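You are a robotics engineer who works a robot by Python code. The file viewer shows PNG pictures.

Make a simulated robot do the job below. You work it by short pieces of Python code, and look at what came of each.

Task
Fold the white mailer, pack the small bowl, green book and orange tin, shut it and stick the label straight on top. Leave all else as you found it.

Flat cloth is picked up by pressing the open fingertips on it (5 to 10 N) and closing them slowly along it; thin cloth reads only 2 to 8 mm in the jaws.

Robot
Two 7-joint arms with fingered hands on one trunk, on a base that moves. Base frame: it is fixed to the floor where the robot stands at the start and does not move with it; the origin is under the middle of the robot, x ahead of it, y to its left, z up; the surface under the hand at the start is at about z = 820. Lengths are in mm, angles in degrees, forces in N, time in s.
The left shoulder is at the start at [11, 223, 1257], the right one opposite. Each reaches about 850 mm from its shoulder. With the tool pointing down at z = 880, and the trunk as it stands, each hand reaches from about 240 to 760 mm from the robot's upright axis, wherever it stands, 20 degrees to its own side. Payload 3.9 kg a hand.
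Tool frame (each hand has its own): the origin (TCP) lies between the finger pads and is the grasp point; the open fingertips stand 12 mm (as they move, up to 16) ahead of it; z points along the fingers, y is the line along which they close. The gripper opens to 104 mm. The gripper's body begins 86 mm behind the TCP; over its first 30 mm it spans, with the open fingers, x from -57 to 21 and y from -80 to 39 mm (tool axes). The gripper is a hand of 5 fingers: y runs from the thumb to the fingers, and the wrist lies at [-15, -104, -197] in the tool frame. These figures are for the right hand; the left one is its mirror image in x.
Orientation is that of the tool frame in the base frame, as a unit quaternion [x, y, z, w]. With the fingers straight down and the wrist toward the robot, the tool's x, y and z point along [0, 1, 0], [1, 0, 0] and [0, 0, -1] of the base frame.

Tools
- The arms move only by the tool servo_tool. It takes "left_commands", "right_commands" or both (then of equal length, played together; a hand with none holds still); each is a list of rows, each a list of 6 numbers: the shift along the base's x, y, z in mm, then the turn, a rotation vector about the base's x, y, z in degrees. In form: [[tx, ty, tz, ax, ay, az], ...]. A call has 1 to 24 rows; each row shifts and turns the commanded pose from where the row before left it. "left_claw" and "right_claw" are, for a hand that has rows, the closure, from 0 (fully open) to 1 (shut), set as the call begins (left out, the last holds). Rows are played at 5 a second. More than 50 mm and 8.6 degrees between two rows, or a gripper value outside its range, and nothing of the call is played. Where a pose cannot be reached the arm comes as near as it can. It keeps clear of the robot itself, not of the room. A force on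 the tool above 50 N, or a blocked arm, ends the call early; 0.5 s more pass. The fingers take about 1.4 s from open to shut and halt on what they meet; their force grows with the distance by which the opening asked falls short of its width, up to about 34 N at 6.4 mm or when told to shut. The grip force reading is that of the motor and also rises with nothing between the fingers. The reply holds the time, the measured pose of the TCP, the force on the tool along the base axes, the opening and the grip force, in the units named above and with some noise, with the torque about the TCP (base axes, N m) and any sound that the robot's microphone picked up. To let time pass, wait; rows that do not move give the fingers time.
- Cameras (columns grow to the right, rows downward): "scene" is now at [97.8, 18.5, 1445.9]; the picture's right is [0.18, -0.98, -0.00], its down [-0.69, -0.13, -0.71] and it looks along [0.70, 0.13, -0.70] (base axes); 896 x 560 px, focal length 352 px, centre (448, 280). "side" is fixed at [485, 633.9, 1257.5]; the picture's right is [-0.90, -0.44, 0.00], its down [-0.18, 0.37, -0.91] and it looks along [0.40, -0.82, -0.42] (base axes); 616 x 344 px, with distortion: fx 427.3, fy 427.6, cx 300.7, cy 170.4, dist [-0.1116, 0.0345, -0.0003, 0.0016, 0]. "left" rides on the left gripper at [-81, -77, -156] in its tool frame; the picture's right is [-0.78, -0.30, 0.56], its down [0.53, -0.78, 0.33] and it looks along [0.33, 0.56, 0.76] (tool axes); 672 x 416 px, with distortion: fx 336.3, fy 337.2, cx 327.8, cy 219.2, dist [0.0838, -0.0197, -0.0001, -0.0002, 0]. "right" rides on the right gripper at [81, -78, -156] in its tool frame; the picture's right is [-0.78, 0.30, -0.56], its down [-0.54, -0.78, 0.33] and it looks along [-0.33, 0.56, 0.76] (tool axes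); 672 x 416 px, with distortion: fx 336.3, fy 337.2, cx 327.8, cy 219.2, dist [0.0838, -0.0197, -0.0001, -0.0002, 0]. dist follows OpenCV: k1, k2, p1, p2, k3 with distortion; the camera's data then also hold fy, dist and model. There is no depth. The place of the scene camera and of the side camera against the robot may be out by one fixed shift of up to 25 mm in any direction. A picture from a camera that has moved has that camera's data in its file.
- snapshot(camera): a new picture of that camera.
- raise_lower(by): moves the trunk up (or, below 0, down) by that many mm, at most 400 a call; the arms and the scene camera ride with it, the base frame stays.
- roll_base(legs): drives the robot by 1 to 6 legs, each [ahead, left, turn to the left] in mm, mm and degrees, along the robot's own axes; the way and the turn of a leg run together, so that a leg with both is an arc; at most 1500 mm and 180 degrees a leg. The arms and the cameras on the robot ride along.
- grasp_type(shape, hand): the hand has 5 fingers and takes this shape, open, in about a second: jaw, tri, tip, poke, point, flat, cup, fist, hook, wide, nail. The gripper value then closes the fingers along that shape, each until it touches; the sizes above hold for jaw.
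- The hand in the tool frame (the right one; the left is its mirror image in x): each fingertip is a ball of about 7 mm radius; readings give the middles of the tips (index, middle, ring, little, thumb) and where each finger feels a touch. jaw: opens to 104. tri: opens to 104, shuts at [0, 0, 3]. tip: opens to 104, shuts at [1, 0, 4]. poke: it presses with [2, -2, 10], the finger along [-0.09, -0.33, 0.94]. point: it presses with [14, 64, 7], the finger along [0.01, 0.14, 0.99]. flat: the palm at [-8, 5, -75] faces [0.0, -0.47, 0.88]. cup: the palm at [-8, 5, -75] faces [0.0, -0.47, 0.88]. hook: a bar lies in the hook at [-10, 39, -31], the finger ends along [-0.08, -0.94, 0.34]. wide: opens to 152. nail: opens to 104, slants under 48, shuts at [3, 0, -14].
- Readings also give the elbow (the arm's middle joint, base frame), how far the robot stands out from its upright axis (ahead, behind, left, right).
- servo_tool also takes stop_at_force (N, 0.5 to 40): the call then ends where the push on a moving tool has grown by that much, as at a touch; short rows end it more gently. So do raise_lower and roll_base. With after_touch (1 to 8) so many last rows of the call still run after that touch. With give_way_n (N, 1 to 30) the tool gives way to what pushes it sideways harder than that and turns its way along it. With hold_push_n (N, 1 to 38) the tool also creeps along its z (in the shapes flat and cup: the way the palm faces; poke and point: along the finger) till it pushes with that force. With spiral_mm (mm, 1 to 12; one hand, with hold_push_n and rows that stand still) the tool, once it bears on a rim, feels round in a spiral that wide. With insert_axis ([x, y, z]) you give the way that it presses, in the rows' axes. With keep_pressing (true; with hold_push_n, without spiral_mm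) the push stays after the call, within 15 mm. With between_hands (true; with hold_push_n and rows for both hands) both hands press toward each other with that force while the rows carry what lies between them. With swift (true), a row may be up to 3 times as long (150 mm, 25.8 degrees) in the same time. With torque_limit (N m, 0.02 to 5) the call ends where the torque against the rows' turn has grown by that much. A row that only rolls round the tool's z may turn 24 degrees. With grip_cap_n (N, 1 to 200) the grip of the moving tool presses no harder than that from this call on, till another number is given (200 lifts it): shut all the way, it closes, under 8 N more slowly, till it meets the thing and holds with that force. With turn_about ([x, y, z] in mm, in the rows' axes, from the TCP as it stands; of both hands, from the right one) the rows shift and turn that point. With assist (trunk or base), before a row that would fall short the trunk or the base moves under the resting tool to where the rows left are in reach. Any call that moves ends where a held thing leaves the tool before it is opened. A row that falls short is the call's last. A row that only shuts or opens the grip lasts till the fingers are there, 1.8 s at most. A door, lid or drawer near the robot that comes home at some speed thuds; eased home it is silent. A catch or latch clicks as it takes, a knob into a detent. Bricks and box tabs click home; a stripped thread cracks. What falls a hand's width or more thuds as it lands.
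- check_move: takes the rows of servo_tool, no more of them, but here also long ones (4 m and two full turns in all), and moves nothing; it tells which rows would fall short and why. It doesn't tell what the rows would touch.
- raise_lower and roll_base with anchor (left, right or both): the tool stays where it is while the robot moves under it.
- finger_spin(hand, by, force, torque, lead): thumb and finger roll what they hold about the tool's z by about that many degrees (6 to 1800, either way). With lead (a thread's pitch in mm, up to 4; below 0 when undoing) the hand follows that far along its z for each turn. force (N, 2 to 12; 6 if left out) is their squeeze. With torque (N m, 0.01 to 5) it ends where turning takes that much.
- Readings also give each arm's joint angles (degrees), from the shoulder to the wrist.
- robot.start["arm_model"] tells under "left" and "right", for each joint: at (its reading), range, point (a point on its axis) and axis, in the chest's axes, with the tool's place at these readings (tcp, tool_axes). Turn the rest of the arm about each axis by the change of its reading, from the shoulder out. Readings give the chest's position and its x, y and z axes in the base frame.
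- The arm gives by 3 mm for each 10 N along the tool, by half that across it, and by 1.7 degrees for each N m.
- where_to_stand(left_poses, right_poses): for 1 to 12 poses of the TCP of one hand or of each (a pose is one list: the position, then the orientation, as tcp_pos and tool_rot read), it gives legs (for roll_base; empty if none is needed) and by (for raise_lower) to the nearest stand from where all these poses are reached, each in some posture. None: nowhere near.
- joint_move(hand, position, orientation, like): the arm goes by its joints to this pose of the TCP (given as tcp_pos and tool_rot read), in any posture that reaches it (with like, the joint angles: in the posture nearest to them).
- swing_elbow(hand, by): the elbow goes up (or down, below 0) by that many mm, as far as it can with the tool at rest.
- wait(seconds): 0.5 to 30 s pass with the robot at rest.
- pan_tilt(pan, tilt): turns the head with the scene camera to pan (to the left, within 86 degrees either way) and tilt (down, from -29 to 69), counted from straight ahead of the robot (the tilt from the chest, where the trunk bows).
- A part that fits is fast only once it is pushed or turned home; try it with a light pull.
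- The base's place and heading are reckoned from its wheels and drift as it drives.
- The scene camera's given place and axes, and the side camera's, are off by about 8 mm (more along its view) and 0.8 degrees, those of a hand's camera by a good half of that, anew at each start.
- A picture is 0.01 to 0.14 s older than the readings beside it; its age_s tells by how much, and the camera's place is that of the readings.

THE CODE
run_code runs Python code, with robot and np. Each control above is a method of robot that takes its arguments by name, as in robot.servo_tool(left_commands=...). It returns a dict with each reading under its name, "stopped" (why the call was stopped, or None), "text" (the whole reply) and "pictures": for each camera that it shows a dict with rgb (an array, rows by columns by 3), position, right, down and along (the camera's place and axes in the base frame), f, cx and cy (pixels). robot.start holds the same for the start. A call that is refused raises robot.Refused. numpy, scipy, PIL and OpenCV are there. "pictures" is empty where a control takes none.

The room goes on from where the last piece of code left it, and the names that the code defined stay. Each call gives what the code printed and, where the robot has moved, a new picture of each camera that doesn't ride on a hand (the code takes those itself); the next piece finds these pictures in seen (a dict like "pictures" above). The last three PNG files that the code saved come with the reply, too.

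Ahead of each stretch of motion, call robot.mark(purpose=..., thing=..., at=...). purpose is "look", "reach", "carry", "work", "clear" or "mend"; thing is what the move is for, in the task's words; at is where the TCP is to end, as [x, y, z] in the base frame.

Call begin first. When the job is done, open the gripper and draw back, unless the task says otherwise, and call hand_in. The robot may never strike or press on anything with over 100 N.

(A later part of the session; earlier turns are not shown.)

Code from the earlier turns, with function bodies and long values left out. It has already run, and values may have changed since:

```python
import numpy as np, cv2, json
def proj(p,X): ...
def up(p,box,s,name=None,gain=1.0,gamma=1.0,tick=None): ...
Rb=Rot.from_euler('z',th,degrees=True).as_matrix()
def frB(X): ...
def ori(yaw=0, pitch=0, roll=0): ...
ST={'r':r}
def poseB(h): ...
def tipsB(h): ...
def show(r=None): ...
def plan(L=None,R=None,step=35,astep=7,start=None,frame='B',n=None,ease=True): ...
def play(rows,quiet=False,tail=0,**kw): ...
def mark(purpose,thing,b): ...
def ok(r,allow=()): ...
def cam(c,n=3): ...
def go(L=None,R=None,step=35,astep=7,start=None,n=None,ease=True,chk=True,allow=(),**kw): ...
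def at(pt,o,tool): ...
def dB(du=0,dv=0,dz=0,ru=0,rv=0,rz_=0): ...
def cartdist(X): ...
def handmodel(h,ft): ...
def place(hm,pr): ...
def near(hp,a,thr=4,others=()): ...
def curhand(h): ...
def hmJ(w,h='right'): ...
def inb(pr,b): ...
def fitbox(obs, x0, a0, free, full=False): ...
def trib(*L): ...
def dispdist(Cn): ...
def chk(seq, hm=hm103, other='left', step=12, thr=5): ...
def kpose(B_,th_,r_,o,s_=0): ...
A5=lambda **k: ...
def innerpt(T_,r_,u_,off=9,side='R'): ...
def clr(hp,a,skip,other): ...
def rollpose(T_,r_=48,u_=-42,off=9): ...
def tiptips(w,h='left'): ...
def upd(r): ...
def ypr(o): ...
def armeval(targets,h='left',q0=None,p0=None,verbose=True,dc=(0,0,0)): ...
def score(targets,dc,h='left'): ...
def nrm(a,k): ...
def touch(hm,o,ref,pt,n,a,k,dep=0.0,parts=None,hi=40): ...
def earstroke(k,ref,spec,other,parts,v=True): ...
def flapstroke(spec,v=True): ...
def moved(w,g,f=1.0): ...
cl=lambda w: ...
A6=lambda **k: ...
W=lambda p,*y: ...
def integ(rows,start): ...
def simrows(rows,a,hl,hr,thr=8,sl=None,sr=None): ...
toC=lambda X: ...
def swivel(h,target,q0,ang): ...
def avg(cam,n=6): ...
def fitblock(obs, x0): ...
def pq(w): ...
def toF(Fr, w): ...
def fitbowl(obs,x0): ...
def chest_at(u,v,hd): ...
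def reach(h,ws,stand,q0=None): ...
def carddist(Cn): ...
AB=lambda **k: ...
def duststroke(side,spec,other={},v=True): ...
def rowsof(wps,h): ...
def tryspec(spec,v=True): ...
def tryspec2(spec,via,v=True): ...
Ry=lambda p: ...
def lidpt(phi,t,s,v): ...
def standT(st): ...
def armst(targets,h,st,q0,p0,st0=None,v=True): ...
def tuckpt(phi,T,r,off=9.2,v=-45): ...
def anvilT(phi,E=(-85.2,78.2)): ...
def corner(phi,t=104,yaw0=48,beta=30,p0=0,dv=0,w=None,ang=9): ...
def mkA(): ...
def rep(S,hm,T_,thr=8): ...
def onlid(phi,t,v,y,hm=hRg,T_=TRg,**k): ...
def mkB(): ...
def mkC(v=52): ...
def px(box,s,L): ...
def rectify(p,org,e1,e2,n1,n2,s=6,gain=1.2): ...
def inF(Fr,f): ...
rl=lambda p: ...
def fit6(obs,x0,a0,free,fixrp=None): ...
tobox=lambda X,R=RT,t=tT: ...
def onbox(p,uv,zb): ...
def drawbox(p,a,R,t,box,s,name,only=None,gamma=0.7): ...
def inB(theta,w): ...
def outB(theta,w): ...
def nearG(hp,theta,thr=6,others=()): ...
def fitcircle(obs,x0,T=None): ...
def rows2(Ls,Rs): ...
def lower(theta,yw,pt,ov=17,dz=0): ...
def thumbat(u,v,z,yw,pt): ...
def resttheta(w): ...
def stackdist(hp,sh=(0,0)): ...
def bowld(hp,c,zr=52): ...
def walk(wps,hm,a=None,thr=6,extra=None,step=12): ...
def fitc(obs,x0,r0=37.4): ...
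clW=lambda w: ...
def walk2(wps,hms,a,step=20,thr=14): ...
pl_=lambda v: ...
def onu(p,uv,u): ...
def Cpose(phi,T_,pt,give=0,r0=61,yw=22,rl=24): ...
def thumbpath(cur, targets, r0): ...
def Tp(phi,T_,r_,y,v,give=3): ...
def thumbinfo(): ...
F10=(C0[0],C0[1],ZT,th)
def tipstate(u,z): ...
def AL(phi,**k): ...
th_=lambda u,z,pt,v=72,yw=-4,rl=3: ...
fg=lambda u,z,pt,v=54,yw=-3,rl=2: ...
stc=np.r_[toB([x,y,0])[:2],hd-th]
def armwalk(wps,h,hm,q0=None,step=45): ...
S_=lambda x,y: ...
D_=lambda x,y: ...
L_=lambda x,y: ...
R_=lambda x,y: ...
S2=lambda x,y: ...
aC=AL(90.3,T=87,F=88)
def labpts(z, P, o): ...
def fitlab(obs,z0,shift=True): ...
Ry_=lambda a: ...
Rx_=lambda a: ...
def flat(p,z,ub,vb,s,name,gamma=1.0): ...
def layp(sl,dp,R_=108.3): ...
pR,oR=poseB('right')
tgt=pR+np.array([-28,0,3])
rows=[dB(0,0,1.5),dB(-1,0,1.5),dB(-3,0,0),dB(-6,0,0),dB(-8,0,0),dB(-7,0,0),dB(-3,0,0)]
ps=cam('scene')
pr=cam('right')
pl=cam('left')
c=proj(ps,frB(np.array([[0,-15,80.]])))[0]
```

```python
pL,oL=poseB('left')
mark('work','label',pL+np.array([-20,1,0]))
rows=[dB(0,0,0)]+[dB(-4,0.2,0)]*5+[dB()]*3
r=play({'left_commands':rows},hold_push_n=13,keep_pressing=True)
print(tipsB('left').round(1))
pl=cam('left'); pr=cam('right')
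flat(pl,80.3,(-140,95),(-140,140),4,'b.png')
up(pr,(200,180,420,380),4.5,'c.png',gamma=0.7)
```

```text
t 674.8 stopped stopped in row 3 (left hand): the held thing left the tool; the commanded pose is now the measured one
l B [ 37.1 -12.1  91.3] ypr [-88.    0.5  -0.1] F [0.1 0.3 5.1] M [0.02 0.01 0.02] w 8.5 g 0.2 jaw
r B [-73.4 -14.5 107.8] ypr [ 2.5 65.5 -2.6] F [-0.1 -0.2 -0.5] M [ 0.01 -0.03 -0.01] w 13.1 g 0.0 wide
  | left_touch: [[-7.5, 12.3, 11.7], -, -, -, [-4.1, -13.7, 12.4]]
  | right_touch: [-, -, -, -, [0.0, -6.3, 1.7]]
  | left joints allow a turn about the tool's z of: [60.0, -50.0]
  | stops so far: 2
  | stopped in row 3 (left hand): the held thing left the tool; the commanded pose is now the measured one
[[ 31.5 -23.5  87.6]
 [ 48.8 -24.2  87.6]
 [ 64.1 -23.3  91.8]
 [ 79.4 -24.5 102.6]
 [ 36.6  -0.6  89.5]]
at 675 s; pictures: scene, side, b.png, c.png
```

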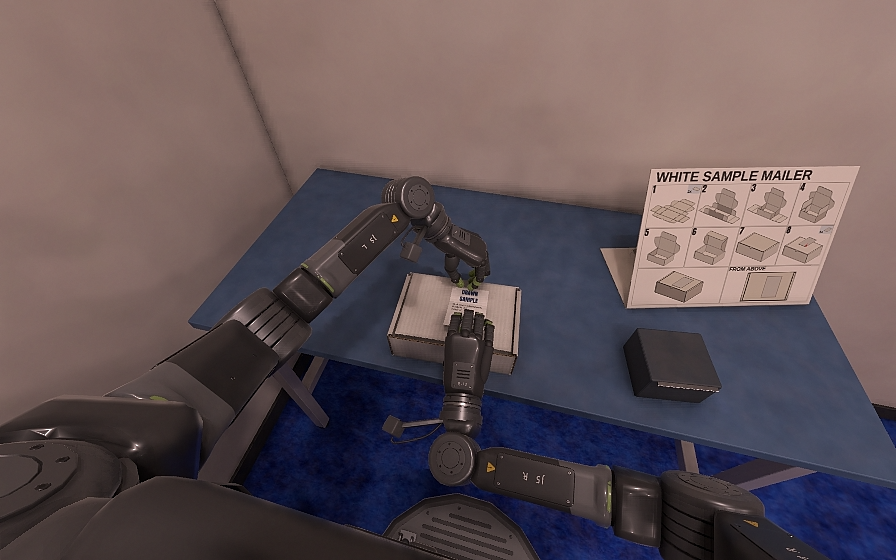

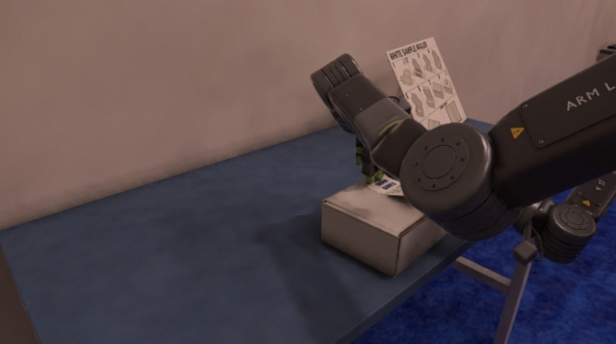

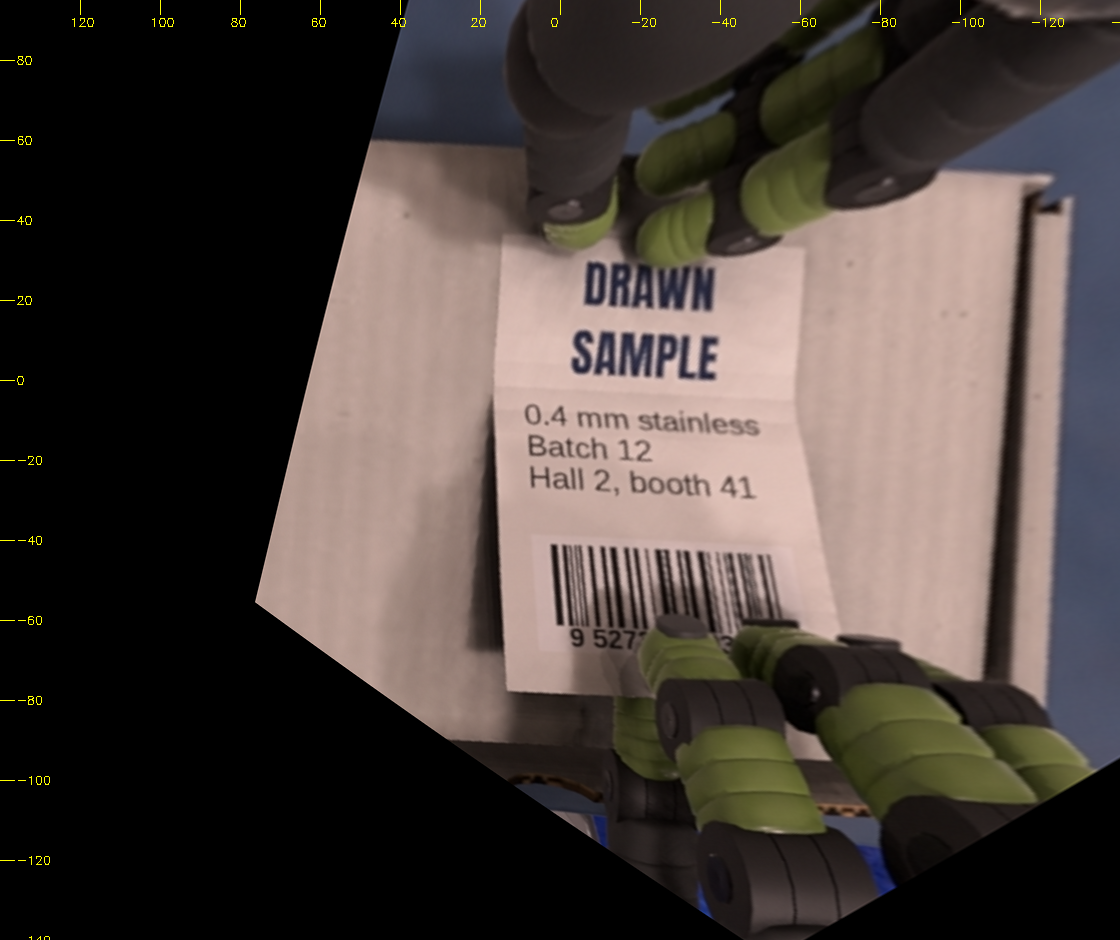

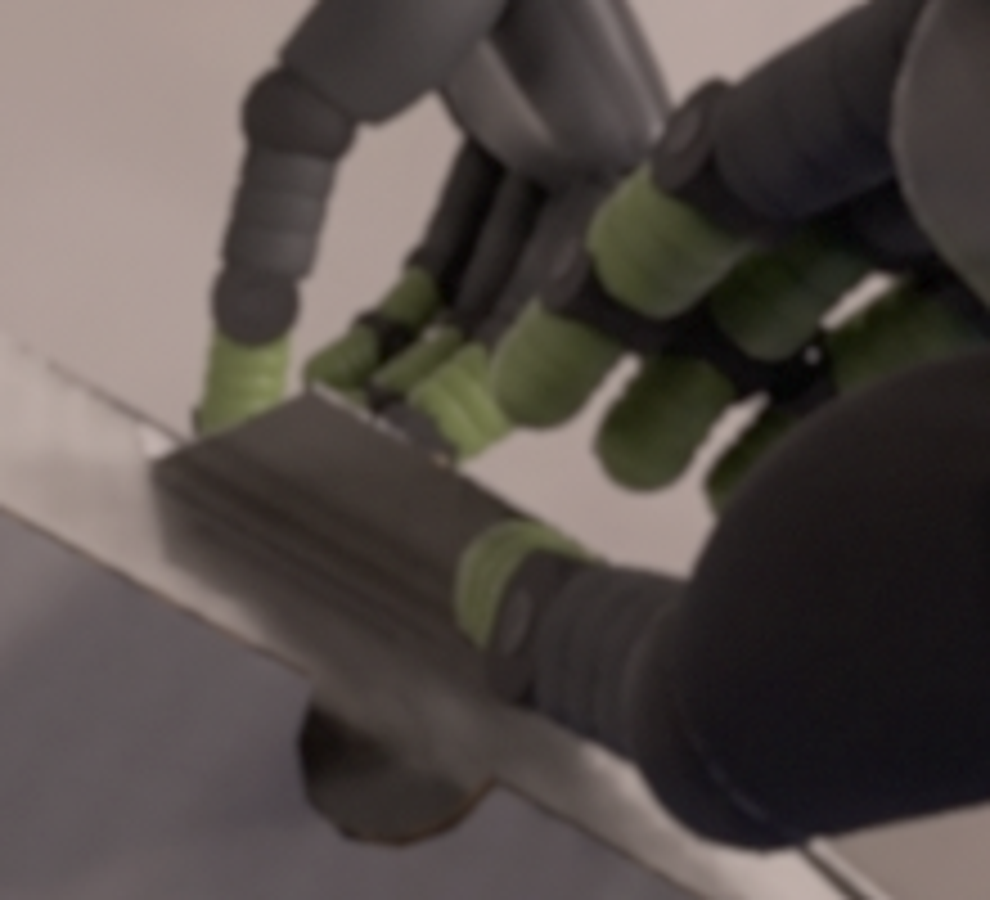

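```python
pL,oL=poseB('left')
mark('work','label',pL+np.array([-20,-8,0]))
rows=[dB(-2,-1,0)]+[dB(-4,-1.6,0)]*4+[dB(-2,-0.6,0)]+[dB()]*3
r=play({'left_commands':rows},hold_push_n=12,keep_pressing=True,left_claw=cl(22))
print(tipsB('left').round(1))
pl=cam('left'); pr=cam('right')
flat(pl,80.3,(-140,95),(-140,140),4,'b.png')
up(pr,(200,180,420,380),4.5,'c.png',gamma=0.7)
```

```text
t 677.1 stopped None
l B [ 18.2 -19.4  90.4] ypr [-87.7   0.7   0.2] F [ 0.9  1.3 16. ] M [-0.01  0.07  0.08] w 22.0 g 0.0 jaw
r B [-73.7 -15.4 107.2] ypr [ 2.4 65.6 -2.7] F [0.2 0.3 0.7] M [-0.    0.01  0.02] w 12.0 g 0.1 wide
  | left_mean force: [2.02, -0.23, 12.01]
  | left_still pressing with: 12
  | left_touch: [[-9.2, 19.7, 11.4], [11.2, 16.3, 11.9], -, -, [-3.8, -21.0, 11.1]]
  | right_mean force: [-0.42, 0.7, 0.78]
  | left joints allow a turn about the tool's z of: [80.0, -50.0]
  | stops so far: 2
[[ 13.2 -38.7  86. ]
 [ 30.2 -37.1  86.2]
 [ 47.7 -36.8  90.5]
 [ 60.9 -38.8 103.1]
 [ 17.8  -1.8  86.9]]
at 677 s; pictures: scene, side, b.png, c.png
```

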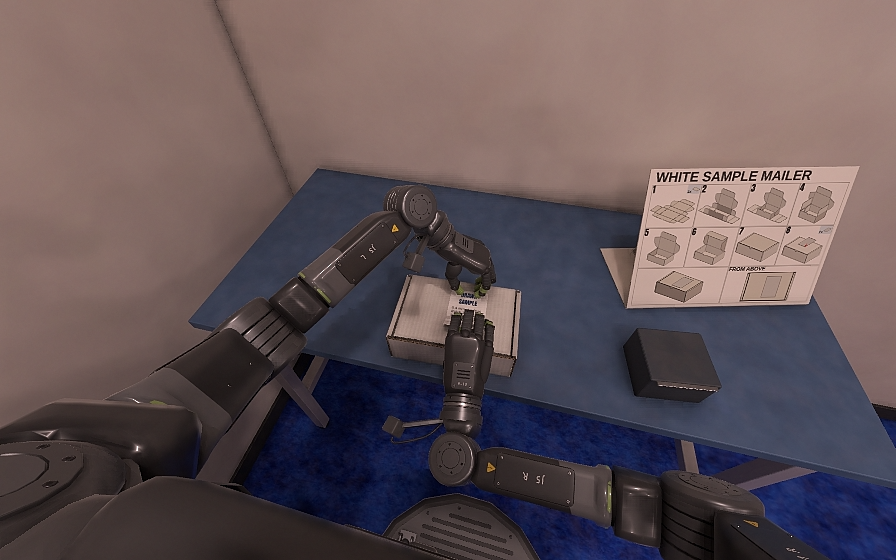

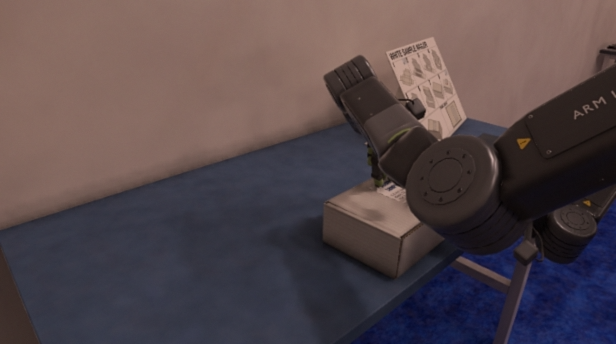

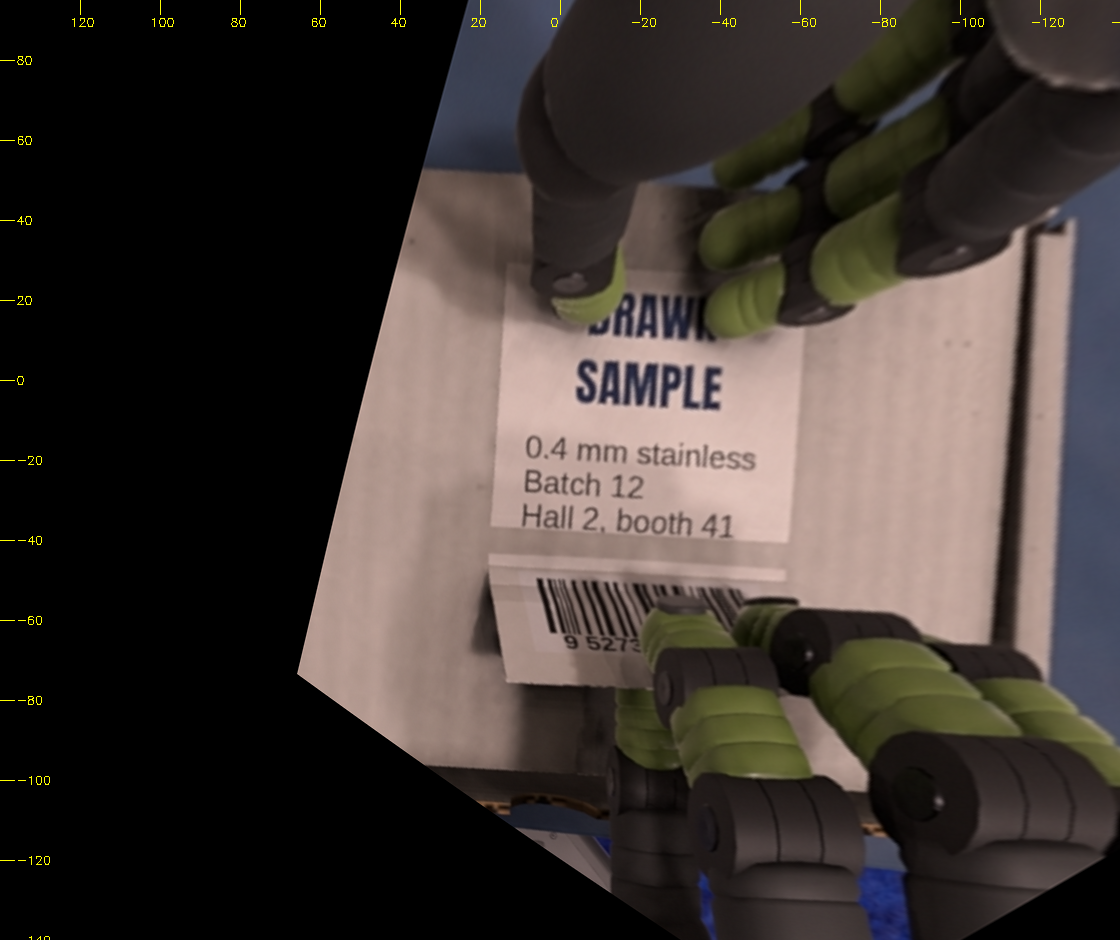

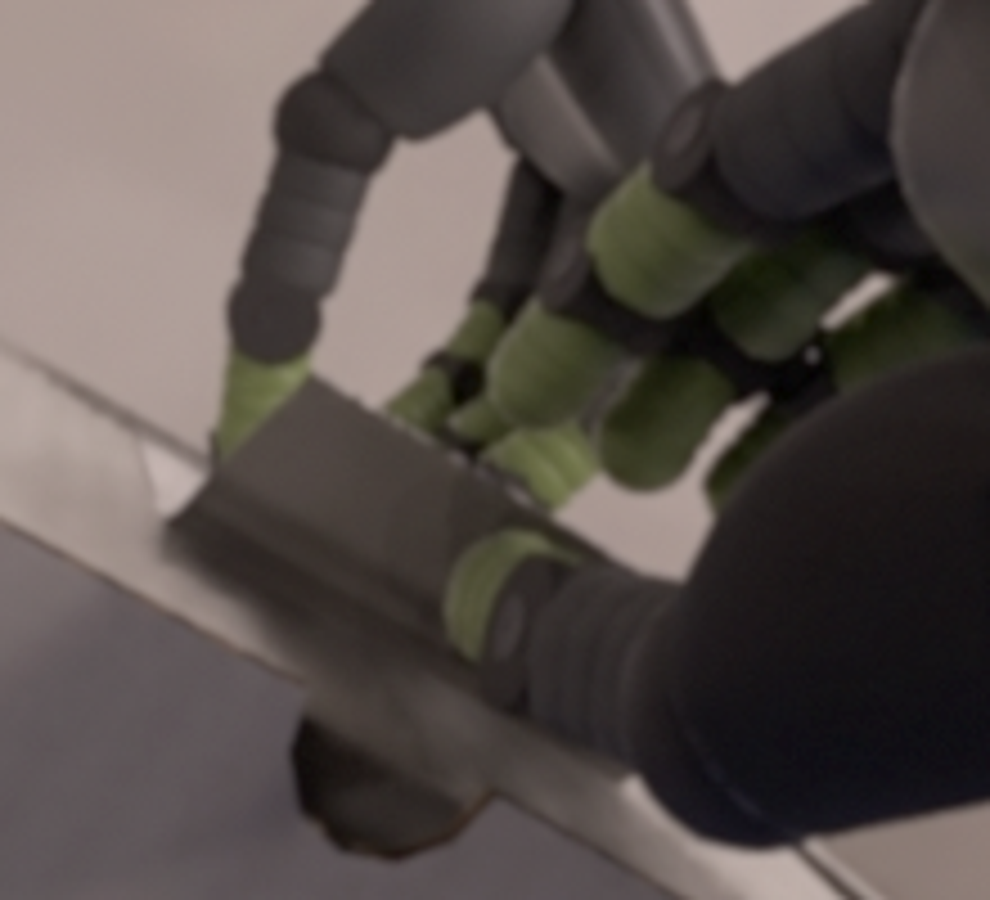

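```python
r=ST['r']; print(cartdist(np.array(r['left_elbow']))-88, [k for k in r if 'joint' in k or 'elbow' in k])
pL,oL=poseB('left')
q=r['left_joint_angles'] if 'left_joint_angles' in r else None
print(q, stc)
hm=handmodel('left',r['left_fingertips'])
for u in (-20,-26,-45,-65):
    print(u,near(place(hm,(np.array([u,-19,90.4]),oL)),None,4,[curhand('right')]))
```

```text
[143.89516657] ['left_joint angles', 'left_elbow', 'right_joint angles', 'right_elbow', "left joints allow a turn about the tool's z of"]
None [-494.45543785  -59.32078228   -7.26487346]
-20 
-26 hand:iM-rD 23
-45 hand:iM-rD 5
-65 hand:iP-rM -8
at 677 s; pictures: none, as the robot has not moved
```

```python
pL,oL=poseB('left')
mark('work','label',[-24,-18,90.4])
rows=[dB(0,0,6),dB(-6,0.2,6),dB(-14,0.5,1),dB(-14,0.5,-1),dB(-7,0.2,-4),dB(-1,0,-2)]
r=ok(play({'left_commands':rows}))
r=play({'left_commands':[dB()]*7},hold_push_n=16,keep_pressing=True)
print(tipsB('left').round(1), cartdist(np.array(r['left_elbow']))-88)
pl=cam('left'); pr=cam('right')
flat(pl,80.3,(-140,95),(-140,140),4,'b.png')
up(pr,(200,180,420,380),4.5,'c.png',gamma=0.7)
```

```text
t 678.6 stopped None
l B [-23.9 -17.4  90.1] ypr [-87.7   0.4   0.3] F [0.6 1.1 3.8] M [0.02 0.   0.  ] w 22.3 g 0.1 jaw
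r B [-73.1 -13.9 109. ] ypr [ 2.4 65.6 -2.7] F [ 0.6 -0.5 -0.3] M [ 0.02 -0.   -0.05] w 14.7 g 0.1 wide
  | left_touch: [[-9.8, 18.8, 11.8], [14.3, 15.1, 12.5], -, -, [-3.8, -22.5, 12.4]]
  | left joints allow a turn about the tool's z of: [330.0, -50.0]
  | stops so far: 2
t 680.6 stopped None
l B [-23.9 -17.6  90.1] ypr [-87.8   0.1   0.5] F [ 0.2  1.  15.1] M [0.27 0.06 0.02] w 22.0 g 0.1 jaw
r B [-74.  -15.1 110.2] ypr [ 2.4 65.6 -2.7] F [-0.2 -0.3  0. ] M [-0.01  0.03 -0.03] w 14.7 g 0.1 wide
  | left_mean force: [0.44, 1.03, 14.45]
  | left_still pressing with: 16
  | left_touch: [[-9.7, 18.5, 12.2], -, -, -, [-4.5, -21.8, 11.8]]
  | right_mean force: [0.12, 0.07, 0.0]
  | left joints allow a turn about the tool's z of: [330.0, -50.0]
  | stops so far: 2
[[-29.7 -36.   86.3]
 [-12.4 -35.3  87.2]
 [  5.5 -35.   90.2]
 [ 18.6 -37.2 102.8]
 [-25.    1.2  87.2]] [110.03178678]
at 681 s; pictures: scene, side, b.png, c.png
```

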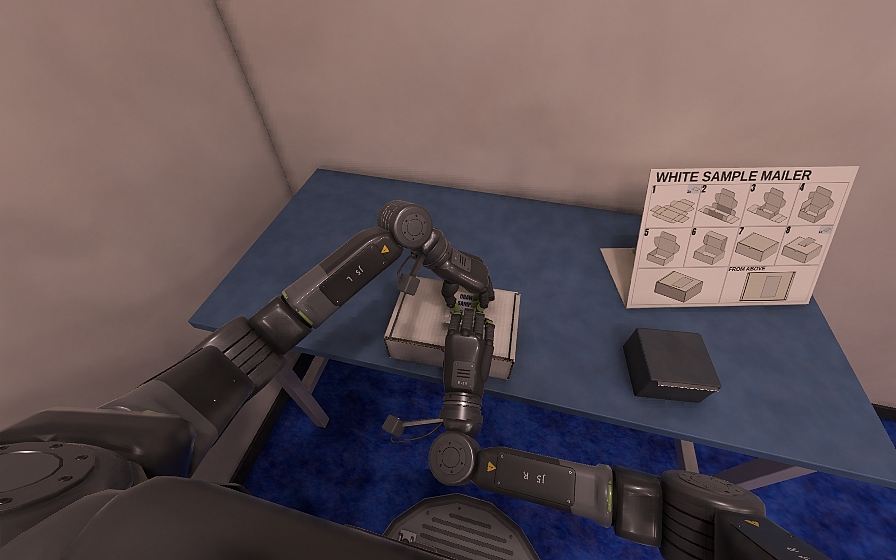

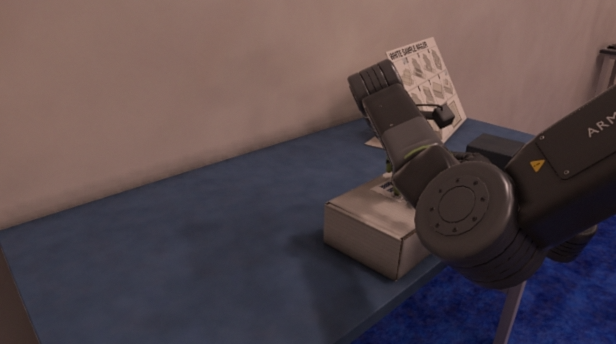

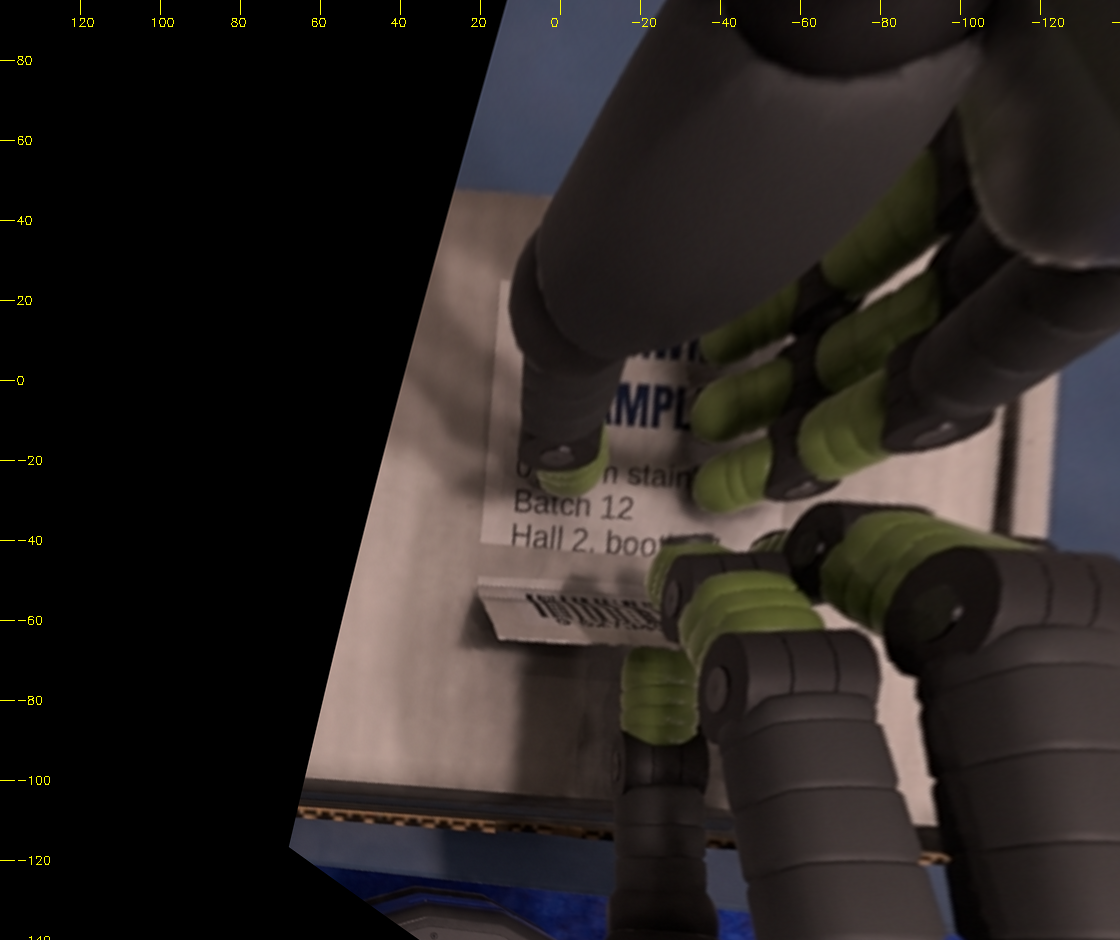

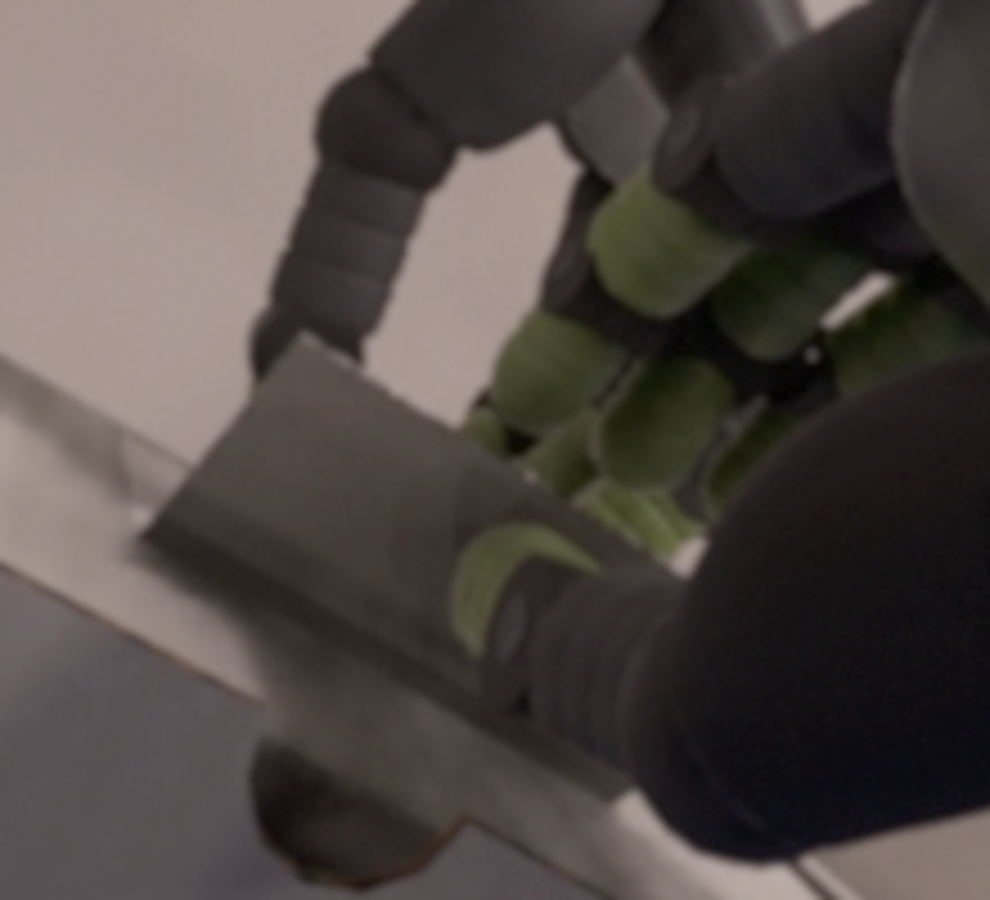

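```python
pR,oR=poseB('right'); th=tipsB('right')[4]; tl=oR.T@(th-pR); print(th,tl)
wp=[at(th+np.array([-8,0,0.]),ori(2.4,58,-2.7),tl),at(th+np.array([-22,0,0.]),ori(2.4,40,-2.7),tl)]
hm=handmodel('right',ST['r']['right_fingertips'])
for w in wp: print(w[0].round(1),near(place(hm,w),None,4,[curhand('left')]))
mark('clear','label',wp[-1][0])
r=go(R=wp,n=12,stop_at_force=8,allow=('force','touch','push','left the tool'))
print(tipsB('right').round(1))
pl=cam('left'); pr=cam('right')
flat(pl,80.3,(-140,95),(-140,140),4,'b.png')
up(pr,(200,180,420,380),4.5,'c.png',gamma=0.7)
```

```text
[-78.26846953 -15.41222355  96.21478173] [ -0.  -14.5   1.9]
[-80.2 -15.1 109.5] 
[-90.4 -14.9 107. ] 
t 684.4 stopped None
l B [-23.8 -17.9  90.1] ypr [-87.8   0.2   0.6] F [-0.3  2.3 17. ] M [0.31 0.1  0.02] w 21.6 g 0.1 jaw
r B [-88.9 -15.2 108.9] ypr [ 2.7 40.2 -2.7] F [-0.  -0.2  0.1] M [-0.03  0.    0.  ] w 14.8 g 0.0 wide
  | left_still pressing with: 16
  | left_touch: [-, [12.2, 15.8, 12.4], -, -, [-4.8, -22.0, 12.8]]
  | right joints allow a turn about the tool's z of: [40.0, -130.0]
  | stops so far: 2
[[-76.7  -8.4 114.3]
 [-75.9 -25.5 114.9]
 [-78.2 -42.3 119.1]
 [-84.  -56.1 129.4]
 [-98.8 -15.8  98.1]]
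at 684 s; pictures: scene, side, b.png, c.png
```

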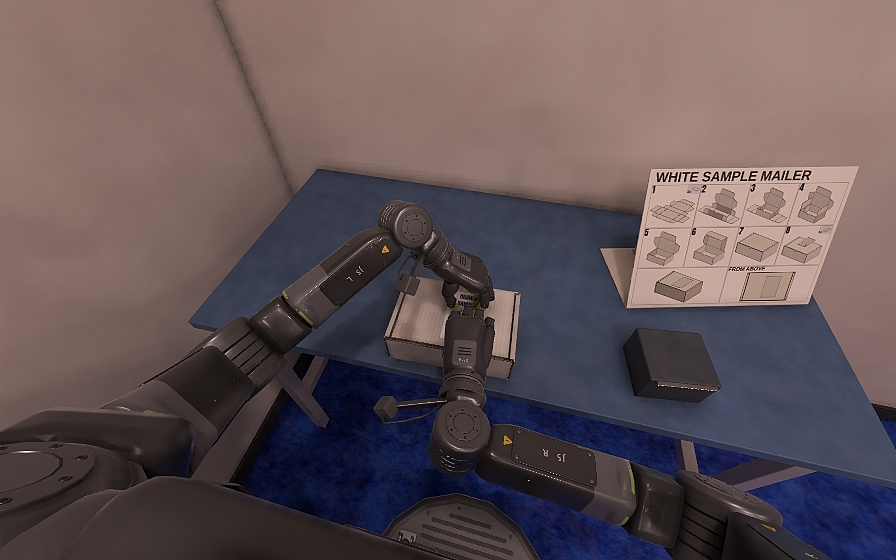

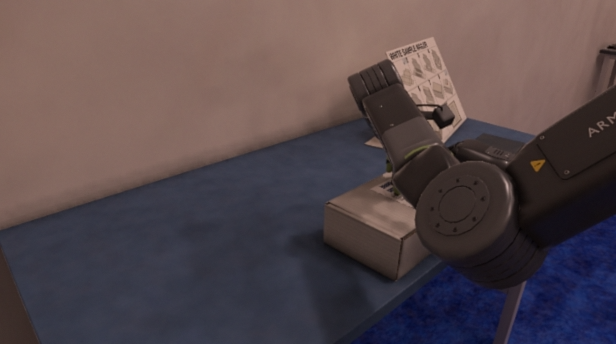

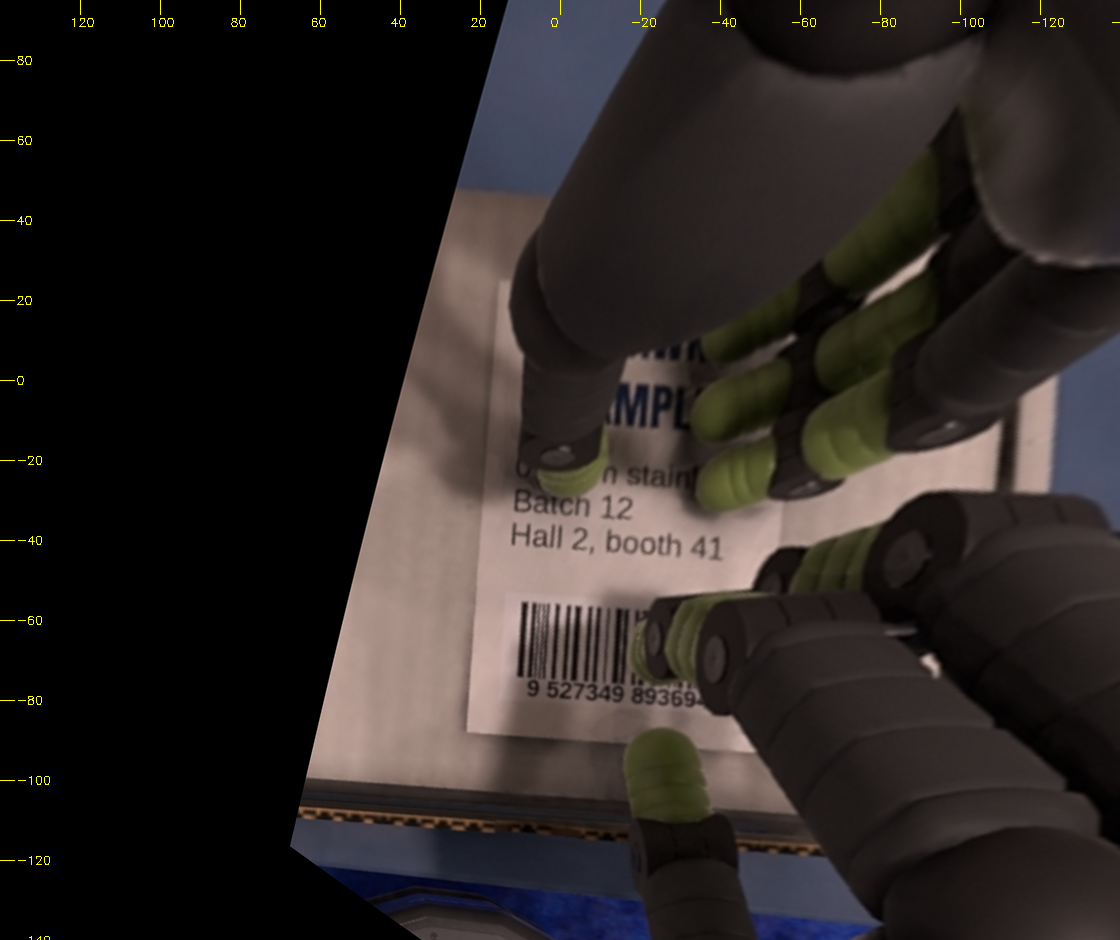

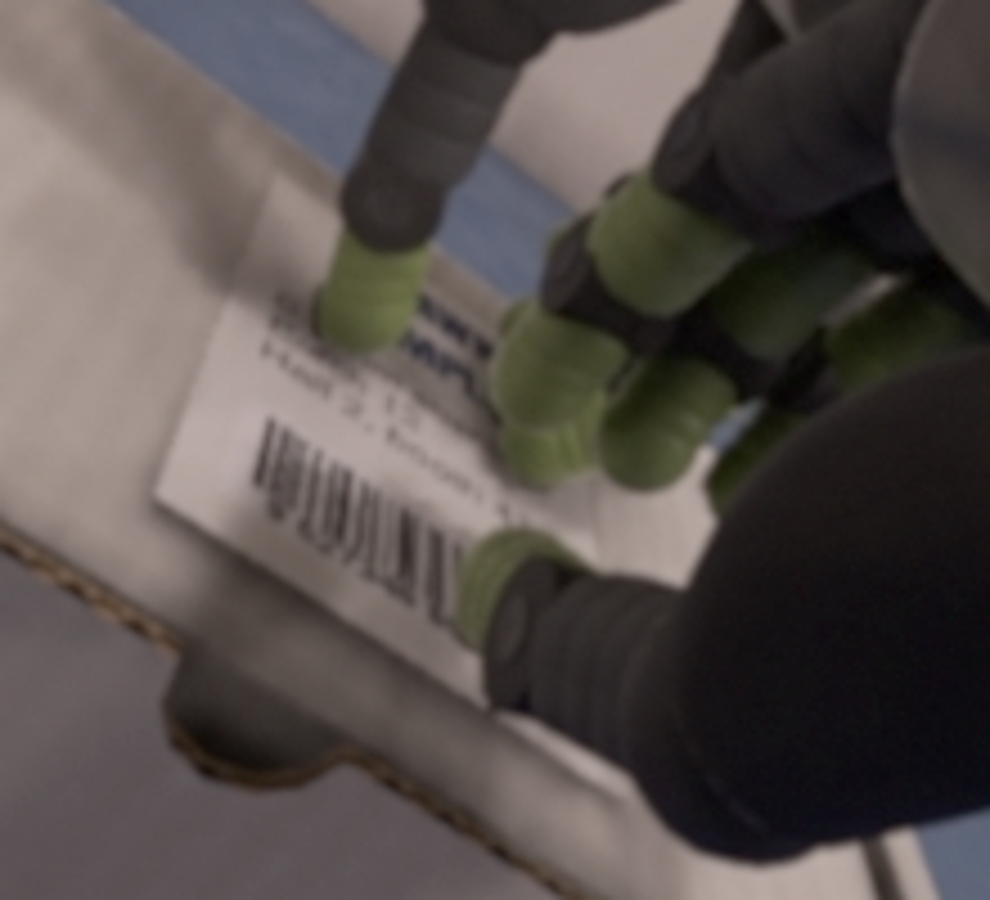

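```python
pL,oL=poseB('left'); pR,oR=poseB('right')
w1=[(np.array([-100,-40,135.]),ori(3,40,-2)),(np.array([-102,-130,175.]),ori(6,38,-1))]
w2=[(np.array([-95,-235,235.]),ori(10,35,0))]
hm=handmodel('right',ST['r']['right_fingertips'])
for w in w1+w2:
    hp=place(hm,w); print(w[0],near(hp,None,4,[curhand('left')]),'disp %.0f card %.0f'%((dispdist(hp[0])-hp[1]).min(),(carddist(hp[0])-hp[1]).min()))
print(robot.check_move(**plan(R=w1+w2,n=16))['text'])
q=armst([(np.array([-70,-16,92.]),oL),(np.array([20,-20,92.]),oL),(np.array([20,150,230.]),ori(-60,15,0))],'left',stc,ST['r']['left_joint angles'],poseB('left'))
q=armst(w1+w2,'right',stc,ST['r']['right_joint angles'],poseB('right'))
```

```text
[-100.  -40.  135.]  disp 276 card 363
[-102. -130.  175.]  disp 210 card 309
[ -95. -235.  235.]  disp 180 card 269
every row is in reach
right fingertips at the last pose, as now bent (base frame): [[513.0, -240.0, 1058.0], [511.0, -257.0, 1058.0], [509.0, -274.0, 1062.0], [502.0, -287.0, 1073.0], [489.0, -244.0, 1045.0]]
Traceback (most recent call last):
  File "code347", line 8, in <module>
    q=armst([(np.array([-70,-16,92.]),oL),(np.array([20,-20,92.]),oL),(np.array([20,150,230.]),ori(-60,15,0))],'left',stc,ST['r']['left_joint angles'],poseB('left'))
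  File "code221", line 19, in armst
    q,e,pts=ik(h,A.T@(pp-c),A.T@R,q,it=14); Wp=pts@A.T+c
            ~~^^^^^^^^^^^^^^^^^^^^^^^^^^^^
  File "code9", line 15, in ik
    x,R,pts,axs=fk(h,q); e=np.r_[(p-x)/300,Rot.from_matrix(Rt@R.T).as_rotvec()]
                                           ~~~~~~~~~~~~~~~^^^^^^^^
ValueError: Non-positive determinant (left-handed or null coordinate frame) in rotation matrix 1: [[ 0.78678802  0.71816797 -1.0019168 ]
 [-0.26094197  0.89048642  0.01375879]
 [-0.00045419 -0.00103754 -0.00079826]].
at 684 s; pictures: scene, side
```

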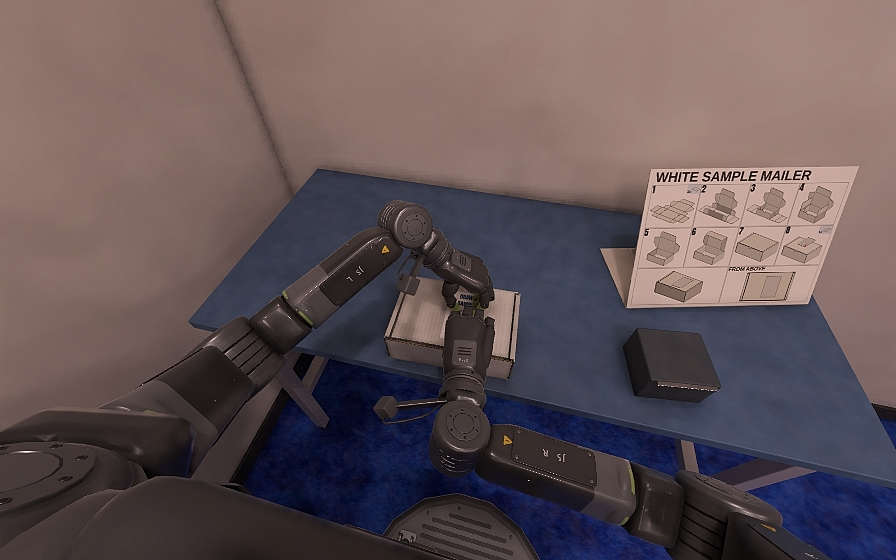

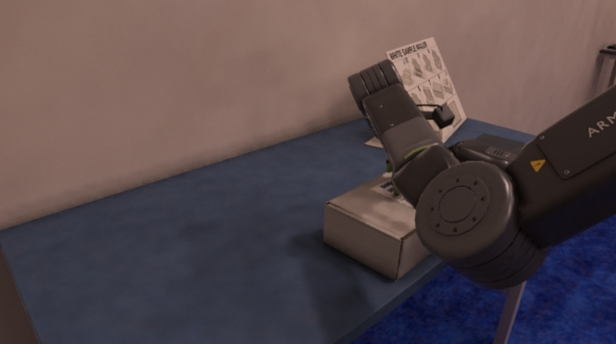

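```python
th=float(np.degrees(np.arctan2(Rb[1,0],Rb[0,0]))); print(th, F10)
_=armst([(np.array([-70,-16,92.]),oL),(np.array([20,-20,92.]),oL),(np.array([20,150,230.]),ori(-60,15,0))],'left',stc,ST['r']['left_joint angles'],poseB('left'))
_=armst(w1+w2,'right',stc,ST['r']['right_joint angles'],poseB('right'))
```

```text
-14.335126536248504 (np.float64(649.4475461025785), np.float64(-42.14994958736819), 820.2, np.float64(-14.335126536248506))
[-70. -16.  92.] [-88.   0.   1.] q [  33.   31.  -41.   99. -111.   75.  139.] err 0 cart 85 el [-272.  299.  228.] J6 [-61.  89. 289.] axis 458
[ 20. -20.  92.] [-88.   0.   1.] q [  47.   26.  -47.   75. -104.   72.  128.] err 0 cart 94 el [-216.  263.  266.] J6 [ 29.  85. 289.] axis 543
[ 20. 150. 230.] [-60.  15.   0.] q [ 39.  61. -34.  99. -84.  57. 146.] err 0 cart 141 el [-307.  426.  338.] J6 [-43. 289. 394.] axis 570
[-100.  -40.  135.] [ 3. 40. -2.] q [ 27.  13. -80. 112. -45. -81.  74.] err 0  el [-373. -351.  173.] J6 [-306.  -59.  219.] axis 188
[-102. -130.  175.] [ 6. 38. -1.] q [ 23.  29. -67. 129. -33. -73.  65.] err 0  el [-410. -437.  192.] J6 [-304. -163.  266.] axis 217
[ -95. -235.  235.] [10. 35. -0.] q [ 28.  52. -52. 139.  -5. -61.  63.] err 0  el [-437. -541.  277.] J6 [-288. -284.  337.] axis 305
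at 684 s; pictures: none, as the robot has not moved
```

```python
mark('clear','label',w2[-1][0])
allr=plan(R=w1+w2,n=14)['right_commands']
cum=np.cumsum(np.array(allr)[:,:3],0)@Rb+pR
k=int(np.argmax(cum[:,1]<-105))+1; print(k,cum[k-1].round())
ok(play({'right_commands':allr[:k]},quiet=True))
mark('work','label',[-70,-15.5,90.4])
Lr=[dB(0,0,8),dB(0,0,8),dB(-4,0.2,2),dB(-13,0.6,0),dB(-15,0.7,0),dB(-10,0.5,-3),dB(-4,0.2,-4),dB(0,0,-2)]
Rr=allr[k:]; n=max(len(Lr),len(Rr)); Lr+=[dB()]*(n-len(Lr)); Rr=Rr+[dB()]*(n-len(Rr))
r=ok(play({'left_commands':Lr,'right_commands':Rr},right_claw=0.0))
r=play({'left_commands':[dB()]*7},hold_push_n=14,keep_pressing=True)
print(tipsB('left').round(1), cartdist(np.array(r['left_elbow']))-88)
pl=cam('left'); ps=cam('scene')
flat(pl,80.3,(-140,95),(-140,140),4,'b.png')
flat(ps,80.3,(-160,75),(-140,140),4,'a.png')
```

```text
6 [-101. -105.  164.]
t 688.7 stopped None
l B [-72.2 -13.6  89.3] ypr [-87.7   0.2   0.1] F [-0.4 -0.2  1.8] M [-0.    0.04 -0.01] w 21.8 g 0.0 jaw
r B [ -95.8 -235.2  231.8] ypr [ 9.6 34.9 -0. ] F [-0.9 -0.  -0.1] M [-0.    0.01 -0.03] w 151.7 g 0.1 wide
  | left_touch: [-, -, -, -, [-4.2, -21.8, 12.7]]
  | left joints allow a turn about the tool's z of: [340.0, -50.0]
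  | right joints allow a turn about the tool's z of: [90.0, -70.0]
  | stops so far: 2
t 690.6 stopped None
l B [-72.9 -15.   89.5] ypr [-87.7   0.2   0.4] F [-0.5  1.6 13.5] M [ 0.18 -0.03  0.01] w 22.6 g 0.1 jaw
r B [ -96.9 -235.8  232.3] ypr [ 9.6 35.  -0.3] F [-0.5  0.3 -0.2] M [0.01 0.02 0.02] w 151.7 g 0.1 wide
  | left_mean force: [-0.09, 0.99, 12.01]
  | left_still pressing with: 14
  | left_touch: [-, [9.3, 15.0, 12.6], -, -, [-3.7, -22.3, 12.1]]
  | right_mean force: [0.05, 0.05, 0.08]
  | left joints allow a turn about the tool's z of: [340.0, -50.0]
  | stops so far: 2
[[-78.7 -33.3  85.7]
 [-60.2 -31.4  86.1]
 [-43.4 -32.3  89.5]
 [-30.3 -34.4 102.1]
 [-74.    3.9  86.5]] [75.82653748]
at 691 s; pictures: scene, side, b.png, a.png
```

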